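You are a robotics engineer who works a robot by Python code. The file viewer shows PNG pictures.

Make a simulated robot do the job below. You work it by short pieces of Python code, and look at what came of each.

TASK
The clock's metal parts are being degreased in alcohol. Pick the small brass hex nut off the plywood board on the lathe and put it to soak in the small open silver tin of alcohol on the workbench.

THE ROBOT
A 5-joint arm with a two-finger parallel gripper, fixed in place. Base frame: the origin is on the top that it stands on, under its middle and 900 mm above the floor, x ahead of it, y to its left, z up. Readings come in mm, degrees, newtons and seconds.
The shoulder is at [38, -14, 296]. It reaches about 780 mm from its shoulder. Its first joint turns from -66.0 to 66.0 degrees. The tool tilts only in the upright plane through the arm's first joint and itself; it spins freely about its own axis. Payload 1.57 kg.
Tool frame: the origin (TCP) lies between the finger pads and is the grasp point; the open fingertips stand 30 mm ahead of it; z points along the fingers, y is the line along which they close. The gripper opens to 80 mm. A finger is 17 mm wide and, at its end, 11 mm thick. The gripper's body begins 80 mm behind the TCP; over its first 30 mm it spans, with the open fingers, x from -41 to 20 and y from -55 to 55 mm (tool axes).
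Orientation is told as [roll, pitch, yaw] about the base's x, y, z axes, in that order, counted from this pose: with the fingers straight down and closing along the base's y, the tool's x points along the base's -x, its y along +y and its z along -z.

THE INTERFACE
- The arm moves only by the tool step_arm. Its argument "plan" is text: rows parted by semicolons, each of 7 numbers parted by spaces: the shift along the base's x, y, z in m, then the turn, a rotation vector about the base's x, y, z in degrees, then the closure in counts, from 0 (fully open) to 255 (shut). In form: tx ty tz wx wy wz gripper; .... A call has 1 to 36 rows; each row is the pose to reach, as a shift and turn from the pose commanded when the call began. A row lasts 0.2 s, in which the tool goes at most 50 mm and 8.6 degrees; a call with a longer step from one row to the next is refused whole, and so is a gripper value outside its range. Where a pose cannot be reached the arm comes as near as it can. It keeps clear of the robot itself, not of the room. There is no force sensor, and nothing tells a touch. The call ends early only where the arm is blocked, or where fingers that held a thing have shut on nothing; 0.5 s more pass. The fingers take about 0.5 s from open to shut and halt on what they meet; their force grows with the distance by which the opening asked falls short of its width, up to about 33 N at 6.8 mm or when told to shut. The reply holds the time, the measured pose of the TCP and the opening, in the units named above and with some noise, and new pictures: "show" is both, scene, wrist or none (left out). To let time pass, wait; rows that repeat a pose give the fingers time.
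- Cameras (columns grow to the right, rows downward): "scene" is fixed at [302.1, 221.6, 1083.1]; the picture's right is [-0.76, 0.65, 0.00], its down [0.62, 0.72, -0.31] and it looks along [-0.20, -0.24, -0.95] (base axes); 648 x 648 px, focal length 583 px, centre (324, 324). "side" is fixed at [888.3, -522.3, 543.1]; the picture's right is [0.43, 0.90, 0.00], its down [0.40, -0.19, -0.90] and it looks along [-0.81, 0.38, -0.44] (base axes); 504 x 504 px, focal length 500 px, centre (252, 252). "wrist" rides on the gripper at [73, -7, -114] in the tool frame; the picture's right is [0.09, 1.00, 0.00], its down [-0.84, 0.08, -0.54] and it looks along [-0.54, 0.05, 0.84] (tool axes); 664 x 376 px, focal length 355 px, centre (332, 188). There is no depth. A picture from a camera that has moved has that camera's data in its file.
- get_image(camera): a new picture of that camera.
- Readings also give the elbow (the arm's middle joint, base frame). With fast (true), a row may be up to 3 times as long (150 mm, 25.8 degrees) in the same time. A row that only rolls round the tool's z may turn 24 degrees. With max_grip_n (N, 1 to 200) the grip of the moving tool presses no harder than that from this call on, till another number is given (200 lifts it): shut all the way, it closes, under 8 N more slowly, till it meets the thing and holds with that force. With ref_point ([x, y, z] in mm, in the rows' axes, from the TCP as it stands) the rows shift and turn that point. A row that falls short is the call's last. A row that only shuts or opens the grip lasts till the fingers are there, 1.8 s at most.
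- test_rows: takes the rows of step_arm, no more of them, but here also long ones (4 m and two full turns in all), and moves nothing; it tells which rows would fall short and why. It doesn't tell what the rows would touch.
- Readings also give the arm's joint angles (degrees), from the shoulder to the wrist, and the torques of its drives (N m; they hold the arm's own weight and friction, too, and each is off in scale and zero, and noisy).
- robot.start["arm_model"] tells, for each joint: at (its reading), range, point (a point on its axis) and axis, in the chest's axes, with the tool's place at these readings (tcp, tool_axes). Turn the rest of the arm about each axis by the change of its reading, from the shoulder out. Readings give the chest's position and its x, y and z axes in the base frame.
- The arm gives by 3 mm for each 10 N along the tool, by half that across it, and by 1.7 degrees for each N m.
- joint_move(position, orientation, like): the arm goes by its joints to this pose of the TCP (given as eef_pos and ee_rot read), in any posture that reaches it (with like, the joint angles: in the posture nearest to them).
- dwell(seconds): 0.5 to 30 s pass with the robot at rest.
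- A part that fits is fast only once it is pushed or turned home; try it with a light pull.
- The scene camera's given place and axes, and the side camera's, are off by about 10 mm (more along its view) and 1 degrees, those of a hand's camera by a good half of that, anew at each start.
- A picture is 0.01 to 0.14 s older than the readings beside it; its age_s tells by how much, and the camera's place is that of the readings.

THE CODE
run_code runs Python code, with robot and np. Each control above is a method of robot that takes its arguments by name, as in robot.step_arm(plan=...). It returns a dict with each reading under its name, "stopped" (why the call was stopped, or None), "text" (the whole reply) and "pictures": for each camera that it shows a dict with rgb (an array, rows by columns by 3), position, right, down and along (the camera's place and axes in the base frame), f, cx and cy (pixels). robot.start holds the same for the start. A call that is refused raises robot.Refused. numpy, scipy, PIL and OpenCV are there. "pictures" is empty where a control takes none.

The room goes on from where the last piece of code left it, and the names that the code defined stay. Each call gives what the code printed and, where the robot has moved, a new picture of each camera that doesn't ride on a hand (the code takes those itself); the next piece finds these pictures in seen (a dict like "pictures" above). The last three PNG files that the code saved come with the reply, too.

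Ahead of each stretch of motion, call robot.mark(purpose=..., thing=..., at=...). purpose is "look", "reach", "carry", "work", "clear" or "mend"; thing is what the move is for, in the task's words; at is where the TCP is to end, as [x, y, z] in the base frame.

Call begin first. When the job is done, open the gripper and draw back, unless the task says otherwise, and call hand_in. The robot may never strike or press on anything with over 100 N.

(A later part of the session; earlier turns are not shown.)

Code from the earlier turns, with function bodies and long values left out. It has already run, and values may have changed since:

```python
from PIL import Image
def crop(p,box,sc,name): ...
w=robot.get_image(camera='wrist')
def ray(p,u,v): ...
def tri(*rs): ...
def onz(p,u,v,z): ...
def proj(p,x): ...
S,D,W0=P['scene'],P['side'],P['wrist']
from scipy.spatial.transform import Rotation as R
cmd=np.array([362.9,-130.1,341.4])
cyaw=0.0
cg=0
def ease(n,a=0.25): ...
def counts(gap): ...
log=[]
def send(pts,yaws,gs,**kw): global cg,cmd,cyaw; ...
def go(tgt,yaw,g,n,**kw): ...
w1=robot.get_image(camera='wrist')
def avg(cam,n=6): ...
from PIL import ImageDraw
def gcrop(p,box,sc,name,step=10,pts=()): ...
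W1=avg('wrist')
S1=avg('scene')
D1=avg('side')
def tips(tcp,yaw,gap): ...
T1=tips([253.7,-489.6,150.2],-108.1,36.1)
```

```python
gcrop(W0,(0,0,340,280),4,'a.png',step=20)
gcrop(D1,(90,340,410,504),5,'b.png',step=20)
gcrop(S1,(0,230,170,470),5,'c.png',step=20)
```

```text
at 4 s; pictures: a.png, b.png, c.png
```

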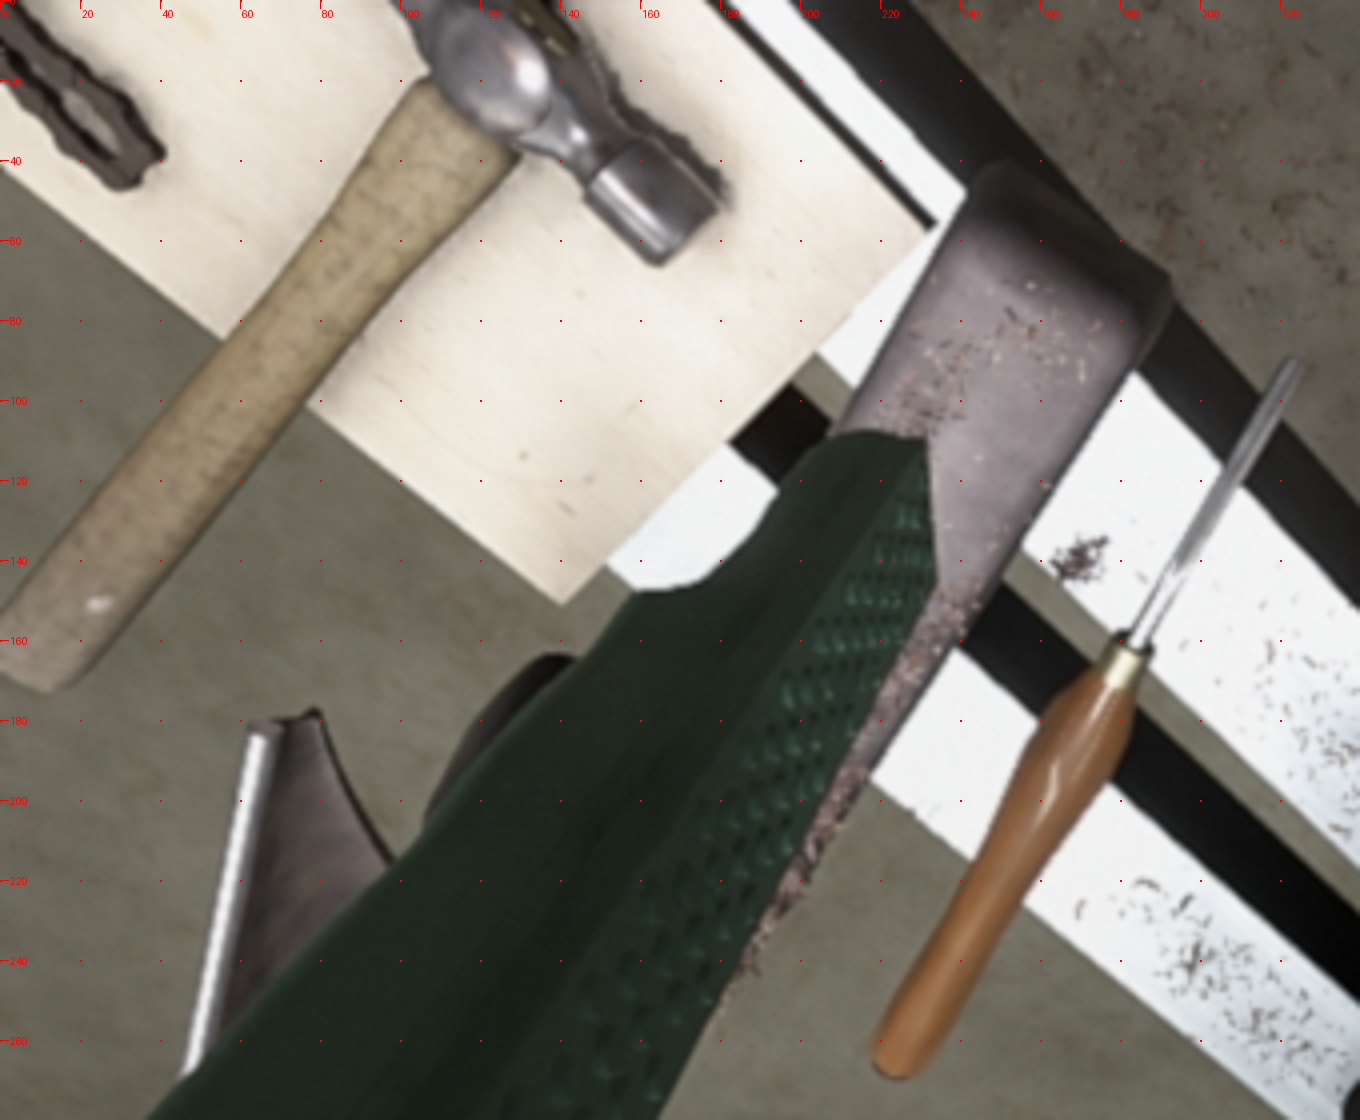

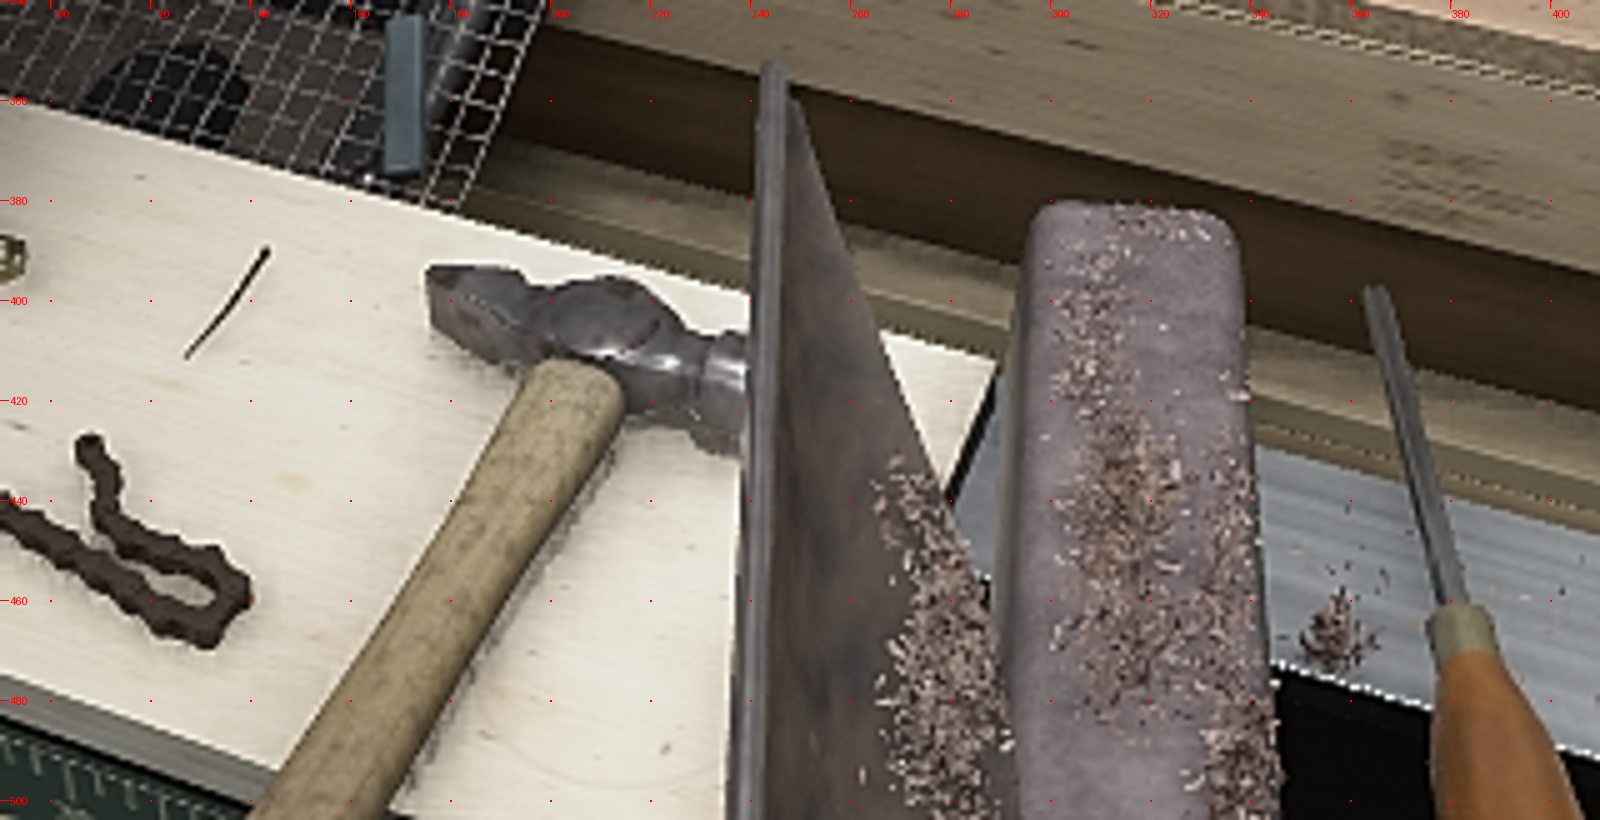

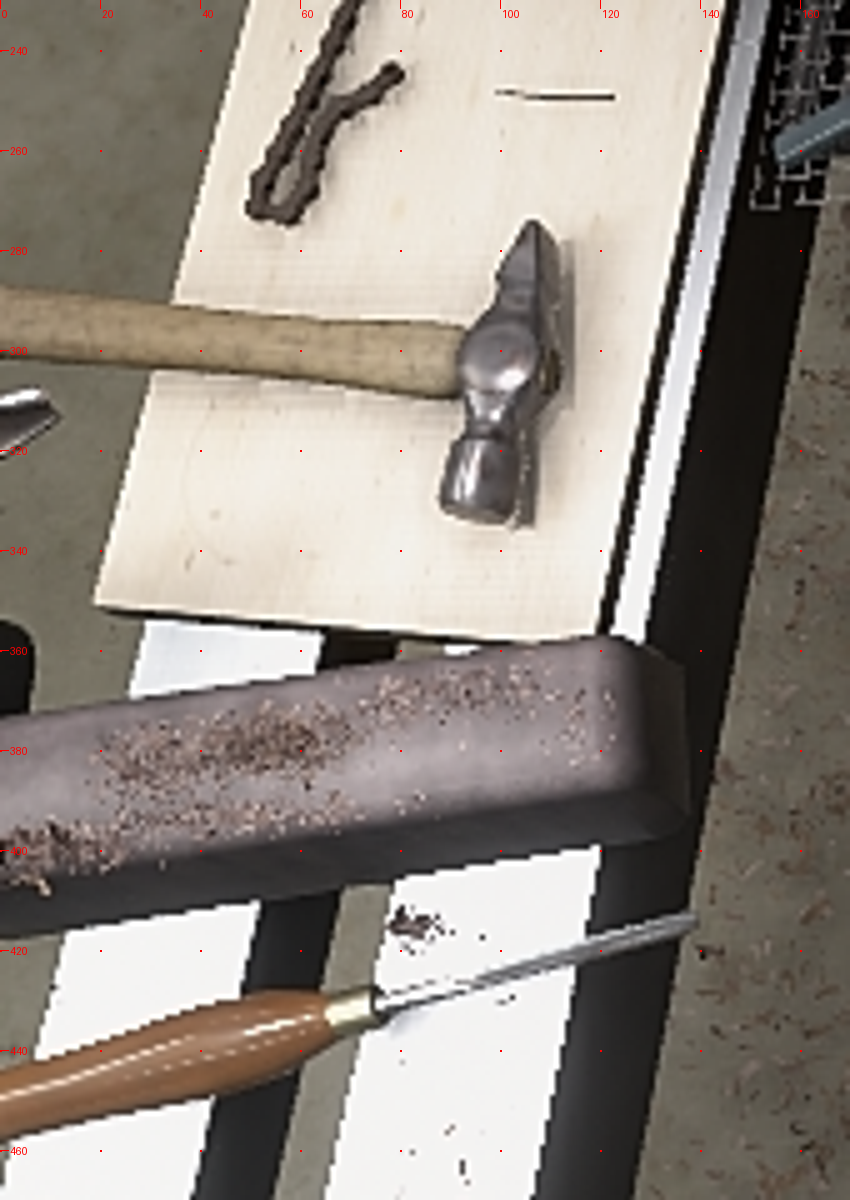

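```python
from scipy.optimize import least_squares
views={'S':('S',S1),'D':('D',D1),'W0':('W',W0),'W1':('W',W1)}
poses={'0':([362.8,-130.0,341.4],0.05,80.1),'1':([253.7,-489.6,150.2],-108.1,36.1)}
pts={
'k1':(1,{'W1':(230.2,110.5),'D':(88,363.5),'S':(145.8,197.6)},.5),
'k2':(1,{'W1':(278.2,38),'D':(118,375.4),'S':(136.4,225)},.5),
'k3':(1,{'W1':(423.3,83),'D':(93.5,425.2),'S':(84.1,233)},.5),
'k4':(1,{'W1':(491,97),'S':(58.3,239.3)},.8),
'pin':(0,{'W1':(409.2,13.2),'D':(127,411.6),'S':(99,248.3)},.7),
'k5':(1,{'W0':(130.7,113.7),'D':(223,489.6),'S':(37.7,342.6)},.5),
'bc':(1,{'W0':(140.3,151),'S':(18.7,350.6)},.6),
'ys':(1,{'W0':(44,7),'D':(148.4,436),'S':(79.5,272)},1.2),
'ct':(0,{'W0':(323.7,89.3),'D':(365,397.2),'S':(139,413.6)},.7),
'fe':(0,{'W0':(280.8,166),'D':(382.3,465.5),'S':(70.3,431.5)},1.2),
'chips':(0,{'W0':(269.5,140),'D':(356.5,467),'S':(82,414.5)},1),
'nut':(0,{'W1':(329.8,98.4),'D':(90.2,391.8),'S':(113.1,215.7)},.4),
'c2':(0,{'W1':(454,53.5),'D':(107.8,429.6),'S':(78.5,244.4)},.7),
'tin':(0,{'S':(371.1,478.5),'D':(435.9,259.7)},.4),
'cap':(0,{'S':(394,212),'D':(239,187)},1.2),
'rest':(0,{'W0':(66,181),'D':(244.5,353),'S':(8,309)},1.5),
}
fobs=[('W0','0',-1,1,(231.5,109.5),.6),('W0','0',-1,-1,(234.2,145),1),('W0','0',1,1,(430.5,125),.6),('W0','0',1,-1,(421.5,160),1),
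('W1','1',-1,1,(285.7,113.5),.6),('W1','1',1,1,(378,121.3),.6),('W1','1',1,-1,(372,156.5),1),
('D','0',1,1,(376,186.6),.6),('D','0',1,-1,(383.3,190.3),.6),('D','0',-1,-1,(333.5,198.5),.7),('D','1',-1,1,(104.3,320.5),.7),
('S','1',1,1,(86,201.6),.7),('S','1',-1,1,(107,195.5),1)]
def fix(p,c):
    M=np.array([p['right'],p['down'],p['along']]).T
    M2=M@R.from_rotvec(np.radians(c[3:6])).as_matrix()
    q=dict(p);q.update(position=p['position']+M@c[:3],right=M2[:,0],down=M2[:,1],along=M2[:,2],f=p['f']*(1+c[6]),k=c[7]);return q
def projk(p,x):
    r=np.array(x)-p['position'];z=r@p['along'];a=np.array([r@p['right'],r@p['down']])/z
    return np.array([p['cx'],p['cy']])+p['f']*a*(1+p.get('k',0)*(a@a))
def solve(fs=.002,ks=.002):
    names=list(pts)
    x0=np.concatenate([np.zeros(24),[12,0.9,8.5],*[tri(*[ray(views[v][1],*uv) for v,uv in pts[n][1].items()])[0] for n in names]])
    def res(x):
        C={'S':x[:8],'D':x[8:16],'W':x[16:24]};zb,e,hw=x[24:27];X=x[27:].reshape(-1,3)
        V={v:fix(p,C[c]) for v,(c,p) in views.items()}
        o=[C['S']/[7,7,14,.8,.8,.8,fs,ks],C['D']/[7,7,14,.8,.8,.8,fs,ks],C['W']/[4,4,8,.5,.5,.5,fs,ks],[(e-.7)/.5,(hw-8.5)/.4]]
        for n,Xi in zip(names,X):
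            b,ob,sg=pts[n]
            if b:o.append([(Xi[2]-zb)/.2])
            for v,uv in ob.items():o.append((projk(V[v],Xi)-uv)/sg)
        for v,ps,s_,xs,uv,sg in fobs:
            t,y,g=poses[ps];Rm=R.from_euler('z',y,degrees=True).as_matrix()@np.diag([-1,1,-1])
            o.append((projk(V[v],np.array(t)+Rm@[xs*hw,s_*(g/2+e),30])-uv)/sg)
        return np.concatenate(o)
    r=least_squares(res,x0,loss='soft_l1',f_scale=2,x_scale='jac');x=r.x;sd=np.sqrt(np.diag(np.linalg.inv(r.jac.T@r.jac)))
    with np.printoptions(precision=2):
        print('cost',r.cost,len(r.fun)-len(x));print(x[:24].reshape(3,8));print('zb,e,hw',x[24:27],sd[24:27])
        for i,n in enumerate(names):
            if n in('nut','tin','pin','c2'):print(n,x[27+3*i:30+3*i],sd[27+3*i:30+3*i])
    return {'S':x[:8],'D':x[8:16],'W':x[16:24]},dict(zip(names,x[27:].reshape(-1,3))),x[24],r
solve(.02,.05)
C,X,zb,rr=solve()
print(rr.fun)
```

```text
cost 121.98971939604105 72
[[  6.62  -3.92   6.57  -0.05  -0.28  -0.79  -0.     0.01]
 [ -4.04   5.77 -16.52   0.03  -0.77  -0.41   0.    -0.  ]
 [  0.28   5.12   7.46  -0.22  -0.22   0.45   0.     0.01]]
zb,e,hw [1.41 1.6  8.53] [1.52 0.41 0.21]
pin [ 313.09 -468.73    2.28] [0.7  0.82 1.72]
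nut [ 249.42 -511.45    4.2 ] [0.56 0.88 1.69]
c2 [ 339.71 -500.6     4.69] [0.88 1.   1.74]
tin [192.87 226.42  51.5 ] [2.82 2.69 3.05]
cost 123.21467048732028 72
[[  6.54  -2.73   5.11   0.02  -0.27  -0.82  -0.     0.  ]
 [ -3.48   5.68 -14.53   0.02  -0.82  -0.43   0.    -0.  ]
 [ -0.19   4.81   9.2   -0.28  -0.08   0.43   0.     0.  ]]
zb,e,hw [1.34 1.44 8.5 ] [1.38 0.36 0.21]
pin [ 313.18 -468.73    2.15] [0.66 0.79 1.66]
nut [ 249.53 -511.63    4.07] [0.53 0.73 1.55]
c2 [ 339.85 -500.56    4.68] [0.77 0.9  1.59]
tin [192.68 226.32  51.53] [2.72 2.12 2.87]
[  0.9  -0.4   0.4   0.   -0.3  -1.   -0.1   0.1  -0.5   0.8  -1.    0.
  -1.   -0.5   0.1  -0.   -0.    1.2   1.2  -0.6  -0.2   0.9   0.1   0.2
   1.5  -0.   -0.   -0.1   0.2   0.2  -0.   -0.2   0.5  -0.1  -0.1   0.4
   0.7  -0.3  -0.3   0.5  -0.3   0.1   0.3   0.2  -1.3  -0.6   0.7   0.
  -0.1  -0.   -0.3   0.2  -0.2  -0.3  -0.5   0.   -0.5   0.    0.1  -0.4
   1.1   1.1   1.    8.  -18.5   0.1   0.   -1.2  -1.    0.8   0.2   1.9
  -1.2  -0.9   0.8  -1.3  -0.4   0.    0.1  -0.6  -0.1   0.    0.6  -0.4
  -0.5   0.6  -0.1  -0.2   0.   -0.8  -0.2  -0.   -0.2   0.2   1.2  -0.1
  -0.2   0.    0.2  -0.4  -0.5  -0.    0.1   0.1  -0.   -0.    0.1  -0.
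   0.1  -0.1  -0.   -0.1  -0.6   0.7   0.4   0.1   0.3  -0.2   0.    0.3
  -0.1   3.   -3.7   1.8  -0.2   4.7  -3.4   2.7  -1.3  -8.6   3.2  -5.8
   2.4  -3.2   2.2  -0.1   0.1   0.2  -0.1  -0.6   0.5  -2.1  -0.5   1.7
  -0.2   0.6  -0.8]
at 4 s; pictures: none, as the robot has not moved
```

```python
with np.printoptions(precision=4):
    for p in (W0,w['pictures']['wrist'],w1['pictures']['wrist'],W1):print(p['position'],p['right'],p['along'])
    for i in range(6):
        g=robot.get_image(camera='wrist');p=g['pictures']['wrist'];print(p['position'],p['right'],p['along'])
print(g.keys())
```

```text
[ 290.7 -136.8  455.8] [-0.0914  0.9958  0.0001] [ 0.5399  0.0498 -0.8403]
[ 290.7 -136.8  455.8] [-0.0914  0.9958  0.0001] [ 0.5399  0.0498 -0.8403]
[ 272.9 -418.5  263.9] [ 0.9746 -0.2238 -0.0008] [-0.1217 -0.5273 -0.841 ]
[ 272.9 -418.5  263.9] [ 0.9746 -0.2238 -0.0008] [-0.1217 -0.5273 -0.841 ]
[ 272.9 -418.5  263.9] [ 0.9746 -0.2238 -0.0008] [-0.1217 -0.5273 -0.841 ]
[ 272.9 -418.5  263.9] [ 0.9746 -0.2238 -0.0008] [-0.1217 -0.5273 -0.841 ]
[ 272.9 -418.5  263.9] [ 0.9746 -0.2238 -0.0008] [-0.1217 -0.5273 -0.841 ]
[ 272.9 -418.5  263.9] [ 0.9746 -0.2238 -0.0008] [-0.1217 -0.5273 -0.841 ]
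[ 272.9 -418.5  263.9] [ 0.9746 -0.2238 -0.0008] [-0.1217 -0.5273 -0.841 ]
[ 272.9 -418.5  263.9] [ 0.9746 -0.2238 -0.0008] [-0.1217 -0.5273 -0.841 ]
dict_keys(['stopped', 'text', 'taken', 'pictures'])
at 4 s; pictures: none, as the robot has not moved
```

```python
M0=np.array([W0['right'],W0['down'],W0['along']]).T
R0=R.from_euler('z',0.03,degrees=True).as_matrix()@np.diag([-1,1,-1])
Mt=R0.T@M0; off=R0.T@(W0['position']-np.array([363.1,-130.1,341.5]));print(off)
def tcp_of(p):
    M=np.array([p['right'],p['down'],p['along']]).T;Rm=M@Mt.T
    return p['position']-Rm@off, R.from_matrix(Rm@np.diag([-1,1,-1])).as_euler('xyz',degrees=True)
print(tcp_of(W0),tcp_of(W1))
poses={'0':(tcp_of(W0)[0],tcp_of(W0)[1][2],80.1),'1':(tcp_of(W1)[0],tcp_of(W1)[1][2],36.1)}
del pts['k5'][1]['D']
C,X,zb,rr=solve()
print(rr.fun)
print(robot.test_rows(plan='0 0 0 0 0 0 140'))
gcrop(W1,(310,80,350,130),20,'a.png',step=5)
```

```text
[  72.4   -6.7 -114.3]
(array([ 363.1, -130.1,  341.5]), array([0., 0., 0.])) (array([ 256.6, -489.2,  149.5]), array([  -0.1,    0.1, -108.1]))
cost 59.494606781817794 70
[[  4.95  -0.57   2.62   0.09  -0.17  -0.9   -0.     0.  ]
 [ -3.92   2.11 -16.11  -0.32  -0.81  -0.57  -0.    -0.  ]
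 [  0.69   3.76  10.59  -0.47  -0.06   0.32   0.     0.  ]]
zb,e,hw [-1.5   0.89  8.23] [1.35 0.22 0.15]
pin [ 313.88 -469.64   -0.18] [0.6  0.69 1.6 ]
nut [ 250.14 -512.85    1.62] [0.48 0.71 1.48]
c2 [ 340.65 -501.49    2.46] [0.71 0.79 1.5 ]
tin [192.73 227.83  48.86] [2.53 2.16 2.94]
[  0.7  -0.1   0.2   0.1  -0.2  -1.1  -0.1   0.   -0.6   0.3  -1.2  -0.4
  -1.   -0.7  -0.1  -0.    0.2   0.9   1.3  -0.9  -0.1   0.6   0.3   0.3
   0.4  -0.7  -0.    0.    0.1  -0.1  -0.2   0.1   0.4  -0.   -0.    0.3
   0.5  -0.1  -0.    0.4  -0.1  -0.    0.3   0.2  -0.6  -0.4   0.6   0.
  -0.1  -0.   -0.3   0.1  -0.1  -0.3  -0.5   0.1  -0.4  -0.2  -0.1   0.2
   7.    3.3 -15.3   0.1  -0.1  -1.8  -1.3   1.3   0.2   1.5  -1.7  -0.5
   1.4  -1.3  -0.2  -0.1  -0.1  -0.3  -0.2  -0.1   0.6  -0.5  -0.6   0.7
  -0.1  -0.2  -0.   -0.9  -0.4   0.2  -0.2   0.1   1.2  -0.   -0.3  -0.
   0.2  -0.3  -0.7   0.    0.1   0.2   0.1   0.1  -0.1   0.   -0.1   0.1
   0.   -0.   -0.4   0.4   0.3  -0.4   0.2   0.5   0.3   0.7  -0.2  -0.3
  -0.5  -0.2   0.8  -0.1   0.4   0.1  -0.1   0.5   0.2   0.1  -0.4   0.2
  -0.2  -0.1   0.1  -0.2  -0.1   0.1   0.2  -0.8  -0.    1.2   0.5  -0.4
  -0.2]
{'stopped': None, 'text': 'every row is in reach', 'every row is in reach': '', 'pictures': {}}
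at 4 s; pictures: scene, side, a.png
```

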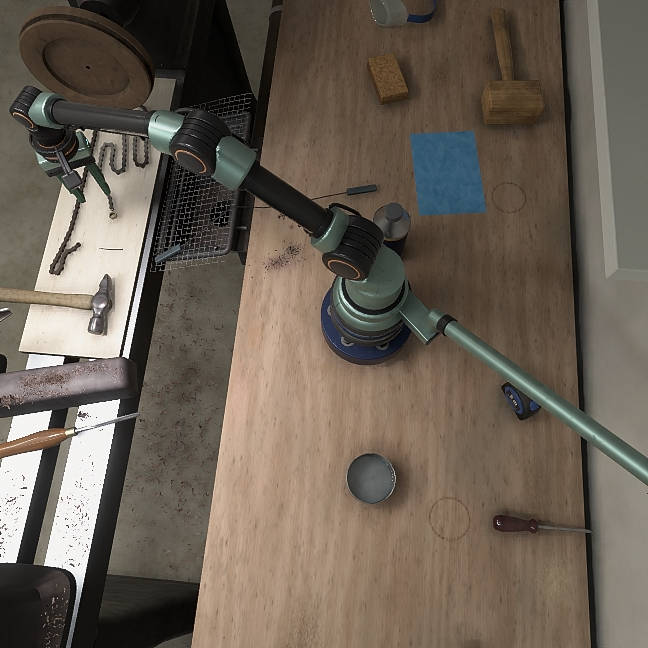

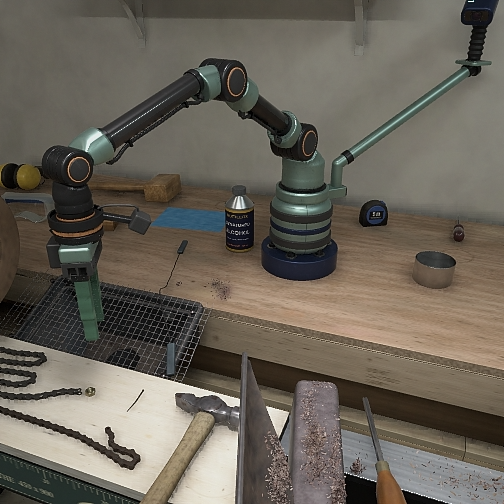

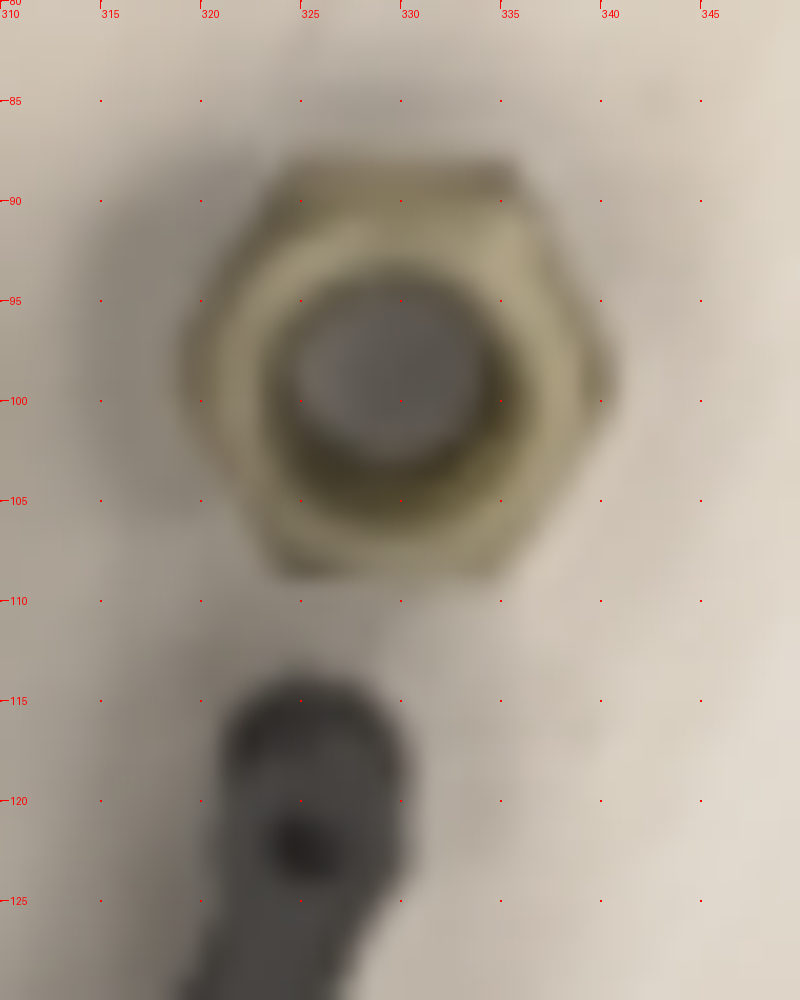

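```python
pts['k5']=(1,{'W0':(130.7,113.7),'D':(223,489.6)},.5)
C,X,zb,rr=solve()
print(np.abs(rr.fun).max())
Wc=fix(W1,C['W'])
h=zb+6
cs=[onz(Wc,*uv,h) for uv in [(318.7,99.8),(323.7,109),(334.9,109),(341,100.2)]]
az=lambda v:np.degrees(np.arctan2(v[1],v[0]))
print(cs,np.linalg.norm(cs[3]-cs[0]),az(cs[3]-cs[0]),az(cs[2]-cs[1]),az(onz(Wc,335.7,87.9,zb)-onz(Wc,324.3,87.9,zb)))
ce=onz(Wc,325.5,120,zb+4);print('chain end',ce,np.linalg.norm((ce-X['nut'])[:2]),az(ce-X['nut']),az(X['nut']))
for tgt in ([250,-513,31],[249,-513,31],[248,-513,31],[251,-513,31],[252,-512,31],[252,-510,31]):
    d=(np.array(tgt)-cmd)/1000
    print(tgt,robot.test_rows(plan=f"{d[0]} {d[1]} {d[2]} 0 0 -25 150")['text'])
```

```text
cost 14.937909445090012 70
[[  7.74  -2.28   2.07   0.01  -0.27  -1.    -0.    -0.  ]
 [ -3.56   3.27 -15.41  -0.23  -0.83  -0.6   -0.     0.  ]
 [  0.65   4.44  10.39  -0.23  -0.06   0.45   0.     0.  ]]
zb,e,hw [-1.14  0.96  8.26] [1.24 0.22 0.16]
pin [ 314.23 -469.09    0.27] [0.59 0.66 1.57]
nut [ 250.42 -512.19    1.96] [0.44 0.65 1.44]
c2 [ 340.95 -500.98    2.88] [0.69 0.76 1.48]
tin [191.44 228.62  49.  ] [2.52 2.05 2.79]
1.7732703425955285
[array([ 242.5, -510.4,    4.9]), array([ 244.4, -518.1,    4.9]), array([ 252.5, -520. ,    4.9]), array([ 258.3, -514.5,    4.9])] 16.31168529645246 -14.448700500443072 -13.397385255532875 -13.388231903074605
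chain end [ 243.4 -527.6    2.9] 16.935229442989865 -114.6134573477156 -63.94495851992141
[250, -513, 31] would fall short: row 1 (row 1: joint 1 at its end (1 is at the shoulder); short by 11.0 mm and 2.0 degrees; no clear posture reaches the last pose from here)
[249, -513, 31] would fall short: row 1 (row 1: joint 1 at its end (1 is at the shoulder); short by 21.0 mm and 4.0 degrees; no clear posture reaches the last pose from here)
[248, -513, 31] would fall short: row 1 (row 1: joint 1 at its end (1 is at the shoulder); short by 31.0 mm and 6.0 degrees; no clear posture reaches the last pose from here)
[251, -513, 31] would fall short: row 1 (row 1: joint 1 at its end (1 is at the shoulder); short by 10.0 mm and 2.0 degrees; no clear posture reaches the last pose from here)
[252, -512, 31] every row is in reach
[252, -510, 31] every row is in reach
at 4 s; pictures: scene, side
```

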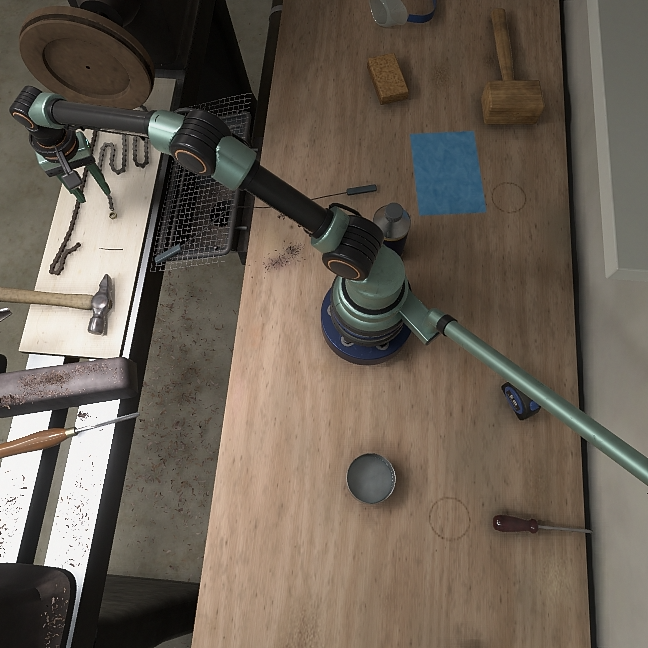

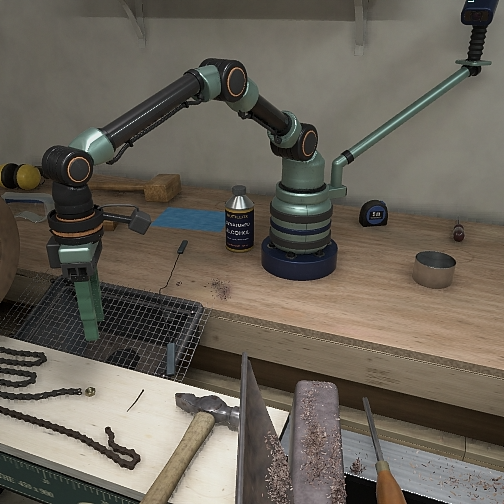

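```python
robot.mark(purpose='reach',thing='small brass hex nut',at=[252,-511,62])
r=go([252,-511,62],-133.5,counts(28),8,show='wrist')
print(tcp_of(r['pictures']['wrist']))
W2=avg('wrist');S2=avg('scene');D2=avg('side');print(tcp_of(W2))
W2b=avg('wrist',2);print(tcp_of(W2b))
Wc=fix(W2,C['W'])
for n in('k1','k2','k3','k4','nut','c2','pin'):print(n,projk(Wc,X[n]))
T2=tips(tcp_of(W2)[0],tcp_of(W2)[1][2],r['finger_gap']+1.9)
gcrop(W2,(160,0,560,240),4,'a.png',step=20,pts=[projk(Wc,X[n]) for n in('k1','k2','k3','k4','nut','c2','pin')]+[projk(Wc,t) for t in T2])
gcrop(D2,(60,340,140,420),12,'b.png',pts=[projk(fix(D2,C['D']),t) for t in T2])
```

```text
None t: 6.0
eef_pos: [254.0, -510.9, 61.5]
ee_rot: [-0.2, -0.1, -133.5]
finger_gap: 29.0
joint angles: [63.6, 65.9, 0.0, 48.4, 0.0, 65.8, 69.8]
joint torques: [0.08, -10.9, -0.27, -3.23, -0.03, -0.11, -0.05]
elbow: [127.7, -254.9, 379.7]
joints allow a turn about the tool's z of: [100.0, -240.0]
chest position: [1.0, -0.7, 296.2]
chest axes: [[1.0, 0.0, 0.0], [0.0, 1.0, 0.0], [0.0, 0.0, 1.0]]
(array([ 254.7, -509.5,   62.3]), array([  -0.2,    0. , -133.3]))
(array([ 254.7, -509.5,   62.3]), array([  -0.2,    0. , -133.3]))
(array([ 254.7, -509.5,   62.3]), array([  -0.2,    0. , -133.3]))
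k1 [216.4 185.8]
k2 [224.   72.6]
k3 [454.4  36.2]
k4 [579.1   4.7]
nut [327.6 119.1]
c2 [486.  -33.7]
pin [385.  -58.7]
at 6 s; pictures: scene, side, a.png, b.png
```

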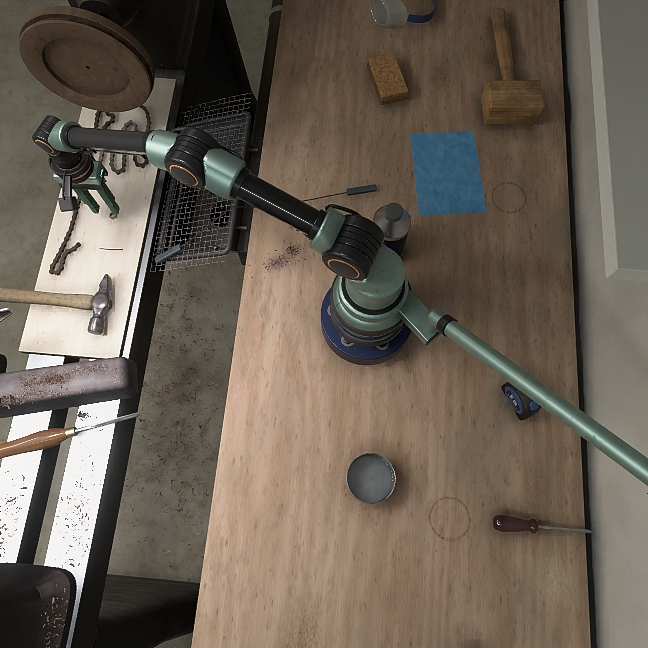

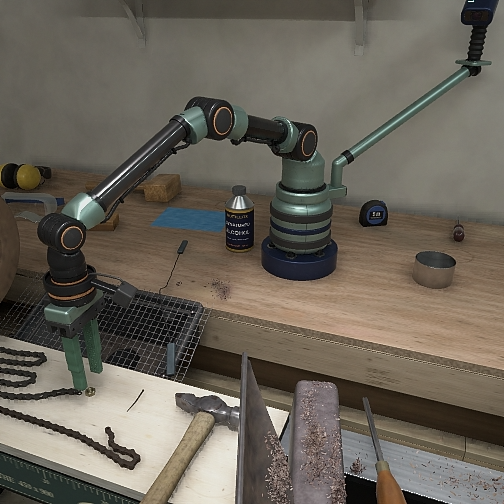

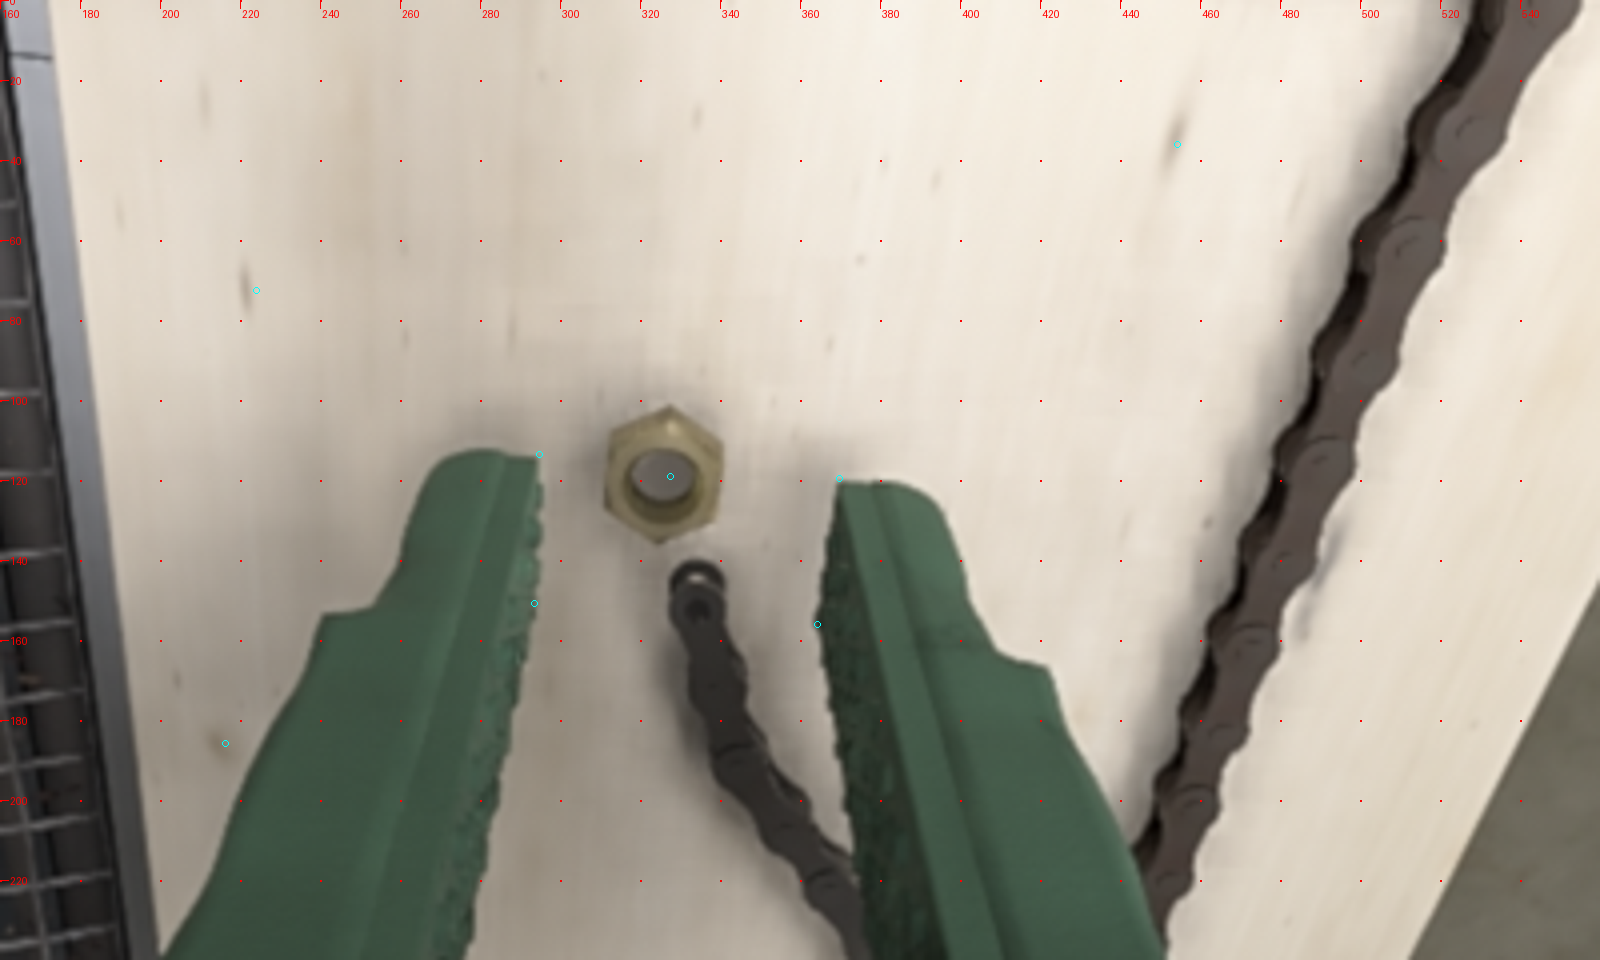

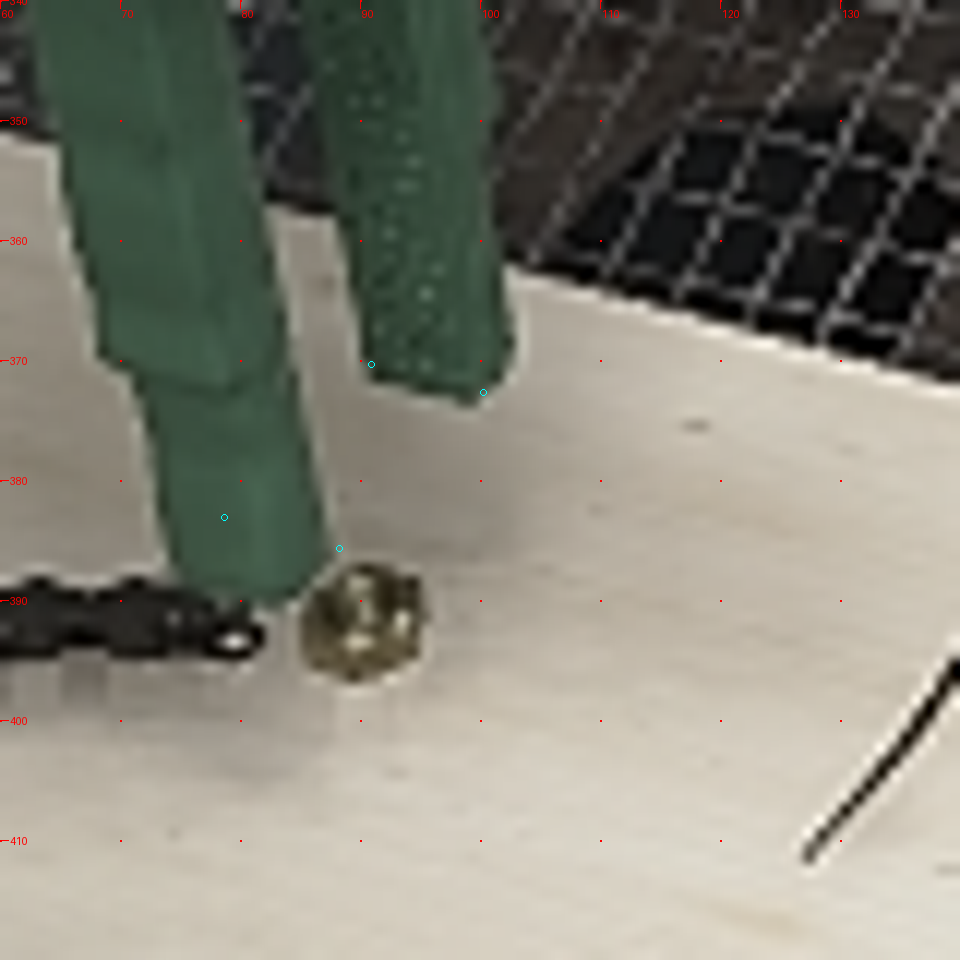

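```python
views['W2']=('W',W2)
poses['2']=(tcp_of(W2)[0],tcp_of(W2)[1][2],29.0)
reads={'0':[362.6,-129.9,341.3],'1':[253.7,-489.6,150.3],'2':r['eef_pos']}
pts['k1'][1]['W2']=(215.5,186);pts['k2'][1]['W2']=(221.2,71.7);pts['k3'][1]['W2']=(453.8,34.8);pts['nut'][1]['W2']=(325.8,118.5)
pts['k6']=(1,{'W1':(360.2,47),'W2':(334.3,29.2)},.5)
pts['k7']=(1,{'W1':(229.5,95.8),'W2':(204.2,169.5)},.5)
pts['k8']=(1,{'W1':(389.3,73.2),'W2':(393.8,44.5)},.5)
pts['ce']=(0,{'W1':(325.2,122.2),'W2':(334.2,152.3)},.5)
fobs+=[('W2','2',-1,1,(294.2,114),.6),('W2','2',1,1,(369.3,120),.6),('D','2',-1,1,(99.5,373.7),.6),('D','2',-1,-1,(90.6,371.4),.6),('D','2',1,1,(87.6,386.3),.8)]
def solve2():
    names=list(pts);pn=list(poses);m=27+6*len(pn)
    x0=np.concatenate([C['S'],C['D'],C['W'],[zb,0.9,8.3],np.zeros(6*len(pn)),*[tri(*[ray(fix(views[v][1],C[views[v][0]]),*uv) for v,uv in pts[n][1].items()])[0] for n in names]])
    def build(x):
        Cc={'S':x[:8],'D':x[8:16],'W':x[16:24]};dp=dict(zip(pn,x[27:m].reshape(-1,6)));V={};T={}
        for v,(c,p) in views.items():
            if c=='W':
                d=dp[v[1:]];Rm=R.from_rotvec(np.radians(d[3:])).as_matrix()@np.array([p['right'],p['down'],p['along']]).T@Mt.T
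                t=(poses[v[1:]][0]+np.array(reads[v[1:]]))/2+d[:3];T[v[1:]]=(t,Rm);M=Rm@Mt
                p=dict(p,position=t+Rm@off,right=M[:,0],down=M[:,1],along=M[:,2])
            V[v]=fix(p,Cc[c])
        return Cc,dp,V,T
    def res(x):
        Cc,dp,V,T=build(x);z,e,hw=x[24:27];XX=x[m:].reshape(-1,3)
        o=[Cc['S']/[7,7,14,.8,.8,.8,.002,.002],Cc['D']/[7,7,14,.8,.8,.8,.002,.002],Cc['W']/[4,4,8,.5,.5,.5,.002,.002],[(e-.7)/.5,(hw-8.5)/.4]]
        o+=[d/[.7,.7,.5,.1,.1,.1] for d in dp.values()]
        for n,Xi in zip(names,XX):
            b,ob,sg=pts[n]
            if b:o.append([(Xi[2]-z)/.2])
            for v,uv in ob.items():o.append((projk(V[v],Xi)-uv)/sg)
        for v,ps,s_,xs,uv,sg in fobs:
            t,Rm=T[ps];o.append((projk(V[v],t+Rm@[xs*hw,s_*(poses[ps][2]/2+e),30])-uv)/sg)
        return np.concatenate(o)
    q=least_squares(res,x0,loss='soft_l1',f_scale=2,x_scale='jac');x=q.x;sd=np.sqrt(np.diag(np.linalg.inv(q.jac.T@q.jac)))
    Cc,dp,V,T=build(x);XX=dict(zip(names,x[m:].reshape(-1,3)))
    with np.printoptions(precision=2):
        print('cost',q.cost,len(q.fun)-len(x),np.abs(q.fun).max());print(x[:24].reshape(3,8));print('zb,e,hw',x[24:27],sd[24:27]);print(dp)
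        for n in('nut','tin','ce'):print(n,XX[n])
    return Cc,XX,x[24],V,T
C,X,zb,V,T=solve2()
t,Rm=T['2'];print('tcp',t,'nut in tool',Rm.T@(X['nut']-t),'chain',Rm.T@(X['ce']-t))
for tgt in ([251.5,-511,31],[251,-511,31],[250.5,-511,31],[250,-511,31]):
    d=(np.array(tgt)-cmd)/1000
    print(tgt,robot.test_rows(plan=f"{d[0]} {d[1]} {d[2]} 0 0 0 150")['text'])
```

```text
cost 17.547214583169698 95 1.6976178729804778
[[  7.66  -2.35   2.57   0.04  -0.25  -0.97  -0.    -0.  ]
 [ -3.14   2.87 -14.13  -0.22  -0.86  -0.51  -0.     0.  ]
 [  0.84   4.49  10.46  -0.22  -0.12   0.44   0.     0.  ]]
zb,e,hw [-0.52  0.95  8.26] [0.91 0.17 0.15]
{'0': array([-0.12, -0.02, -0.01,  0.02,  0.02, -0.06]), '1': array([ 0.55,  0.24,  0.04, -0.  , -0.01,  0.05]), '2': array([-0.36, -0.19, -0.03, -0.01,  0.01, -0.04])}
nut [ 249.46 -511.98    2.68]
tin [190.85 228.17  48.69]
ce [ 242.03 -528.08    5.89]
tcp [ 254.  -510.4   61.9] nut in tool [-4.3 -2.  59.2] chain [-21.1   3.6  56. ]
[251.5, -511, 31] every row is in reach
[251, -511, 31] every row is in reach
[250.5, -511, 31] would fall short: row 1 (row 1: joint 1 at its end (1 is at the shoulder); short by 11.0 mm and 0.0 degrees; no clear posture reaches the last pose from here)
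[250, -511, 31] would fall short: row 1 (row 1: joint 1 at its end (1 is at the shoulder); short by 11.0 mm and 0.0 degrees; no clear posture reaches the last pose from here)
at 6 s; pictures: scene, side
```

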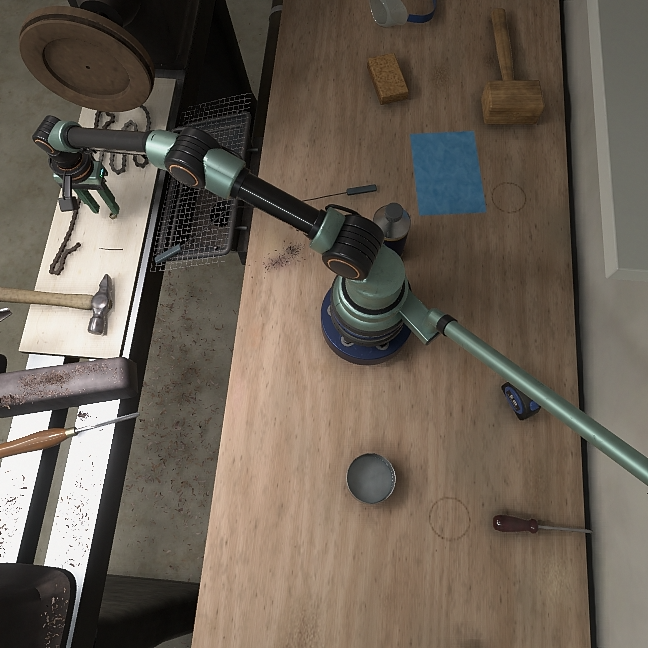

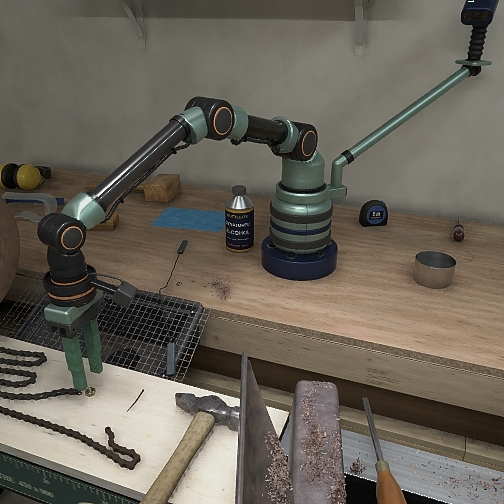

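```python
robot.mark(purpose='reach',thing='small brass hex nut',at=[251,-511,31])
r=go([251.1,-511.1,30.9],-133.5,cg,5,show='wrist')
W3=avg('wrist');D3=avg('side');print(tcp_of(W3))
Wc=fix(W3,C['W'])
gcrop(W3,(160,0,560,240),4,'a.png',step=20,pts=[projk(Wc,X[n]) for n in('k1','k2','k3','k6','k8','nut','ce')])
gcrop(D3,(60,340,140,420),12,'b.png')
```

```text
would fall short: row 5 (row 5: joint 1 at its end (1 is at the shoulder); short by 4.0 mm and 0.0 degrees; no clear posture reaches the last pose from here)
(array([ 254.7, -509.5,   62.3]), array([  -0.2,    0. , -133.3]))
at 6 s; pictures: scene, side, a.png, b.png
```

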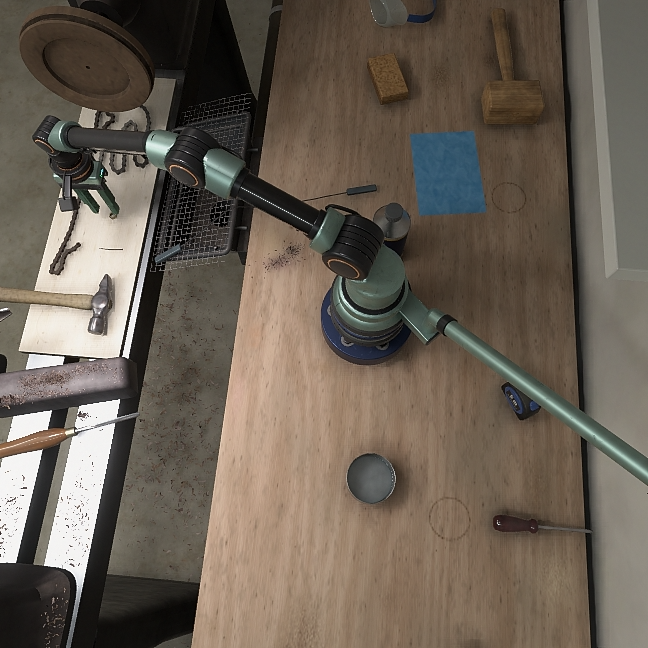

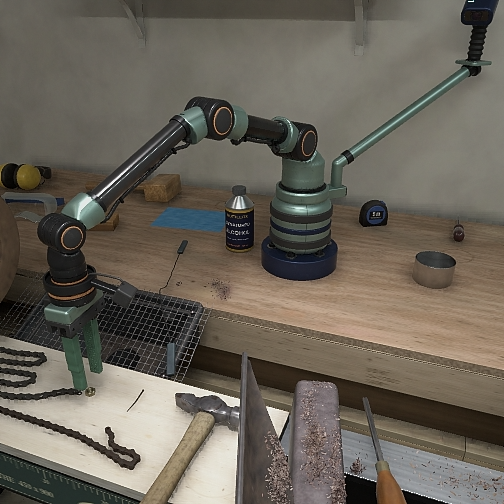

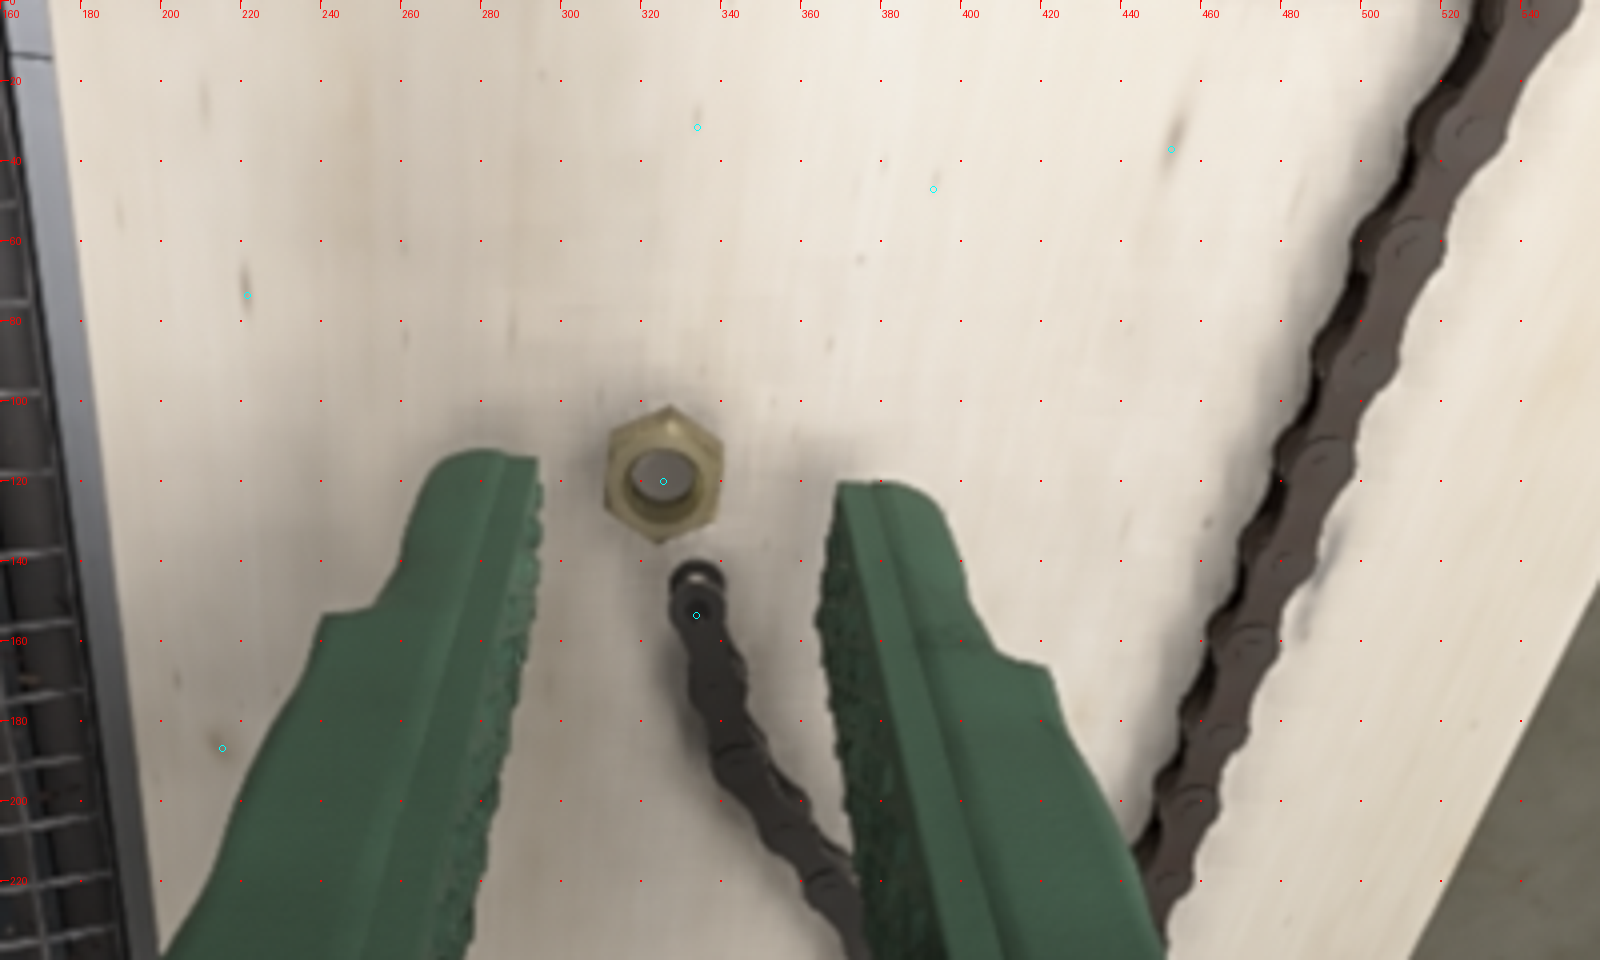

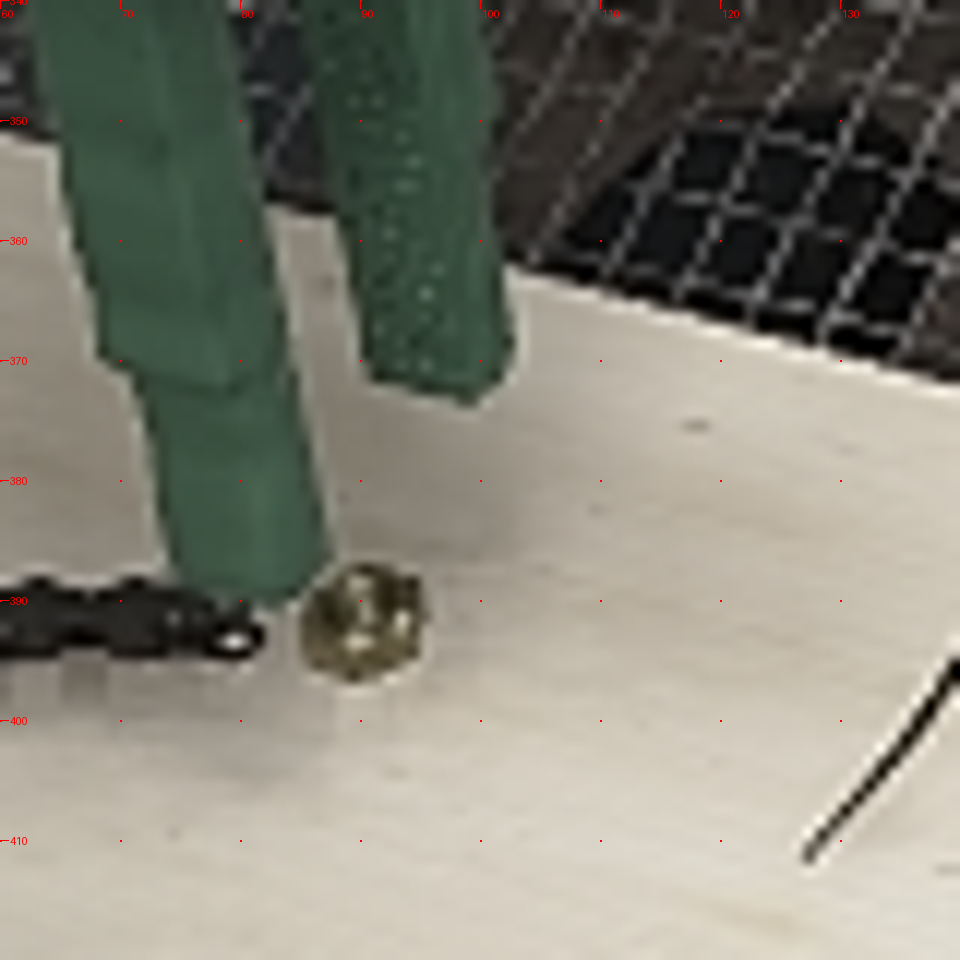

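```python
robot.mark(purpose='reach',thing='small brass hex nut',at=[252,-511,31])
r=go([251.6,-511.3,30.9],-133.5,cg,5,show='wrist')
W3=avg('wrist');D3=avg('side');print(tcp_of(W3))
Wc=fix(W3,C['W'])
gcrop(W3,(160,0,560,240),4,'a.png',step=20,pts=[projk(Wc,X[n]) for n in('k1','k2','k3','k6','k8','nut','ce')])
gcrop(D3,(60,340,140,420),12,'b.png')
```

```text
None t: 7.3
eef_pos: [253.5, -510.1, 30.3]
ee_rot: [-0.2, -0.1, -133.4]
finger_gap: 29.0
joint angles: [63.6, 70.0, 0.0, 46.8, 0.0, 63.3, 69.8]
joint torques: [-0.09, -10.97, -0.34, -3.23, -0.02, -0.07, -0.02]
elbow: [128.4, -260.3, 358.8]
joints allow a turn about the tool's z of: [0.0, 0.0]
chest position: [1.0, -0.7, 296.2]
chest axes: [[1.0, 0.0, 0.0], [0.0, 1.0, 0.0], [0.0, 0.0, 1.0]]
(array([ 255.4, -510.9,   31.4]), array([  -0.1,    0. , -133.3]))
at 7 s; pictures: scene, side, a.png, b.png
```

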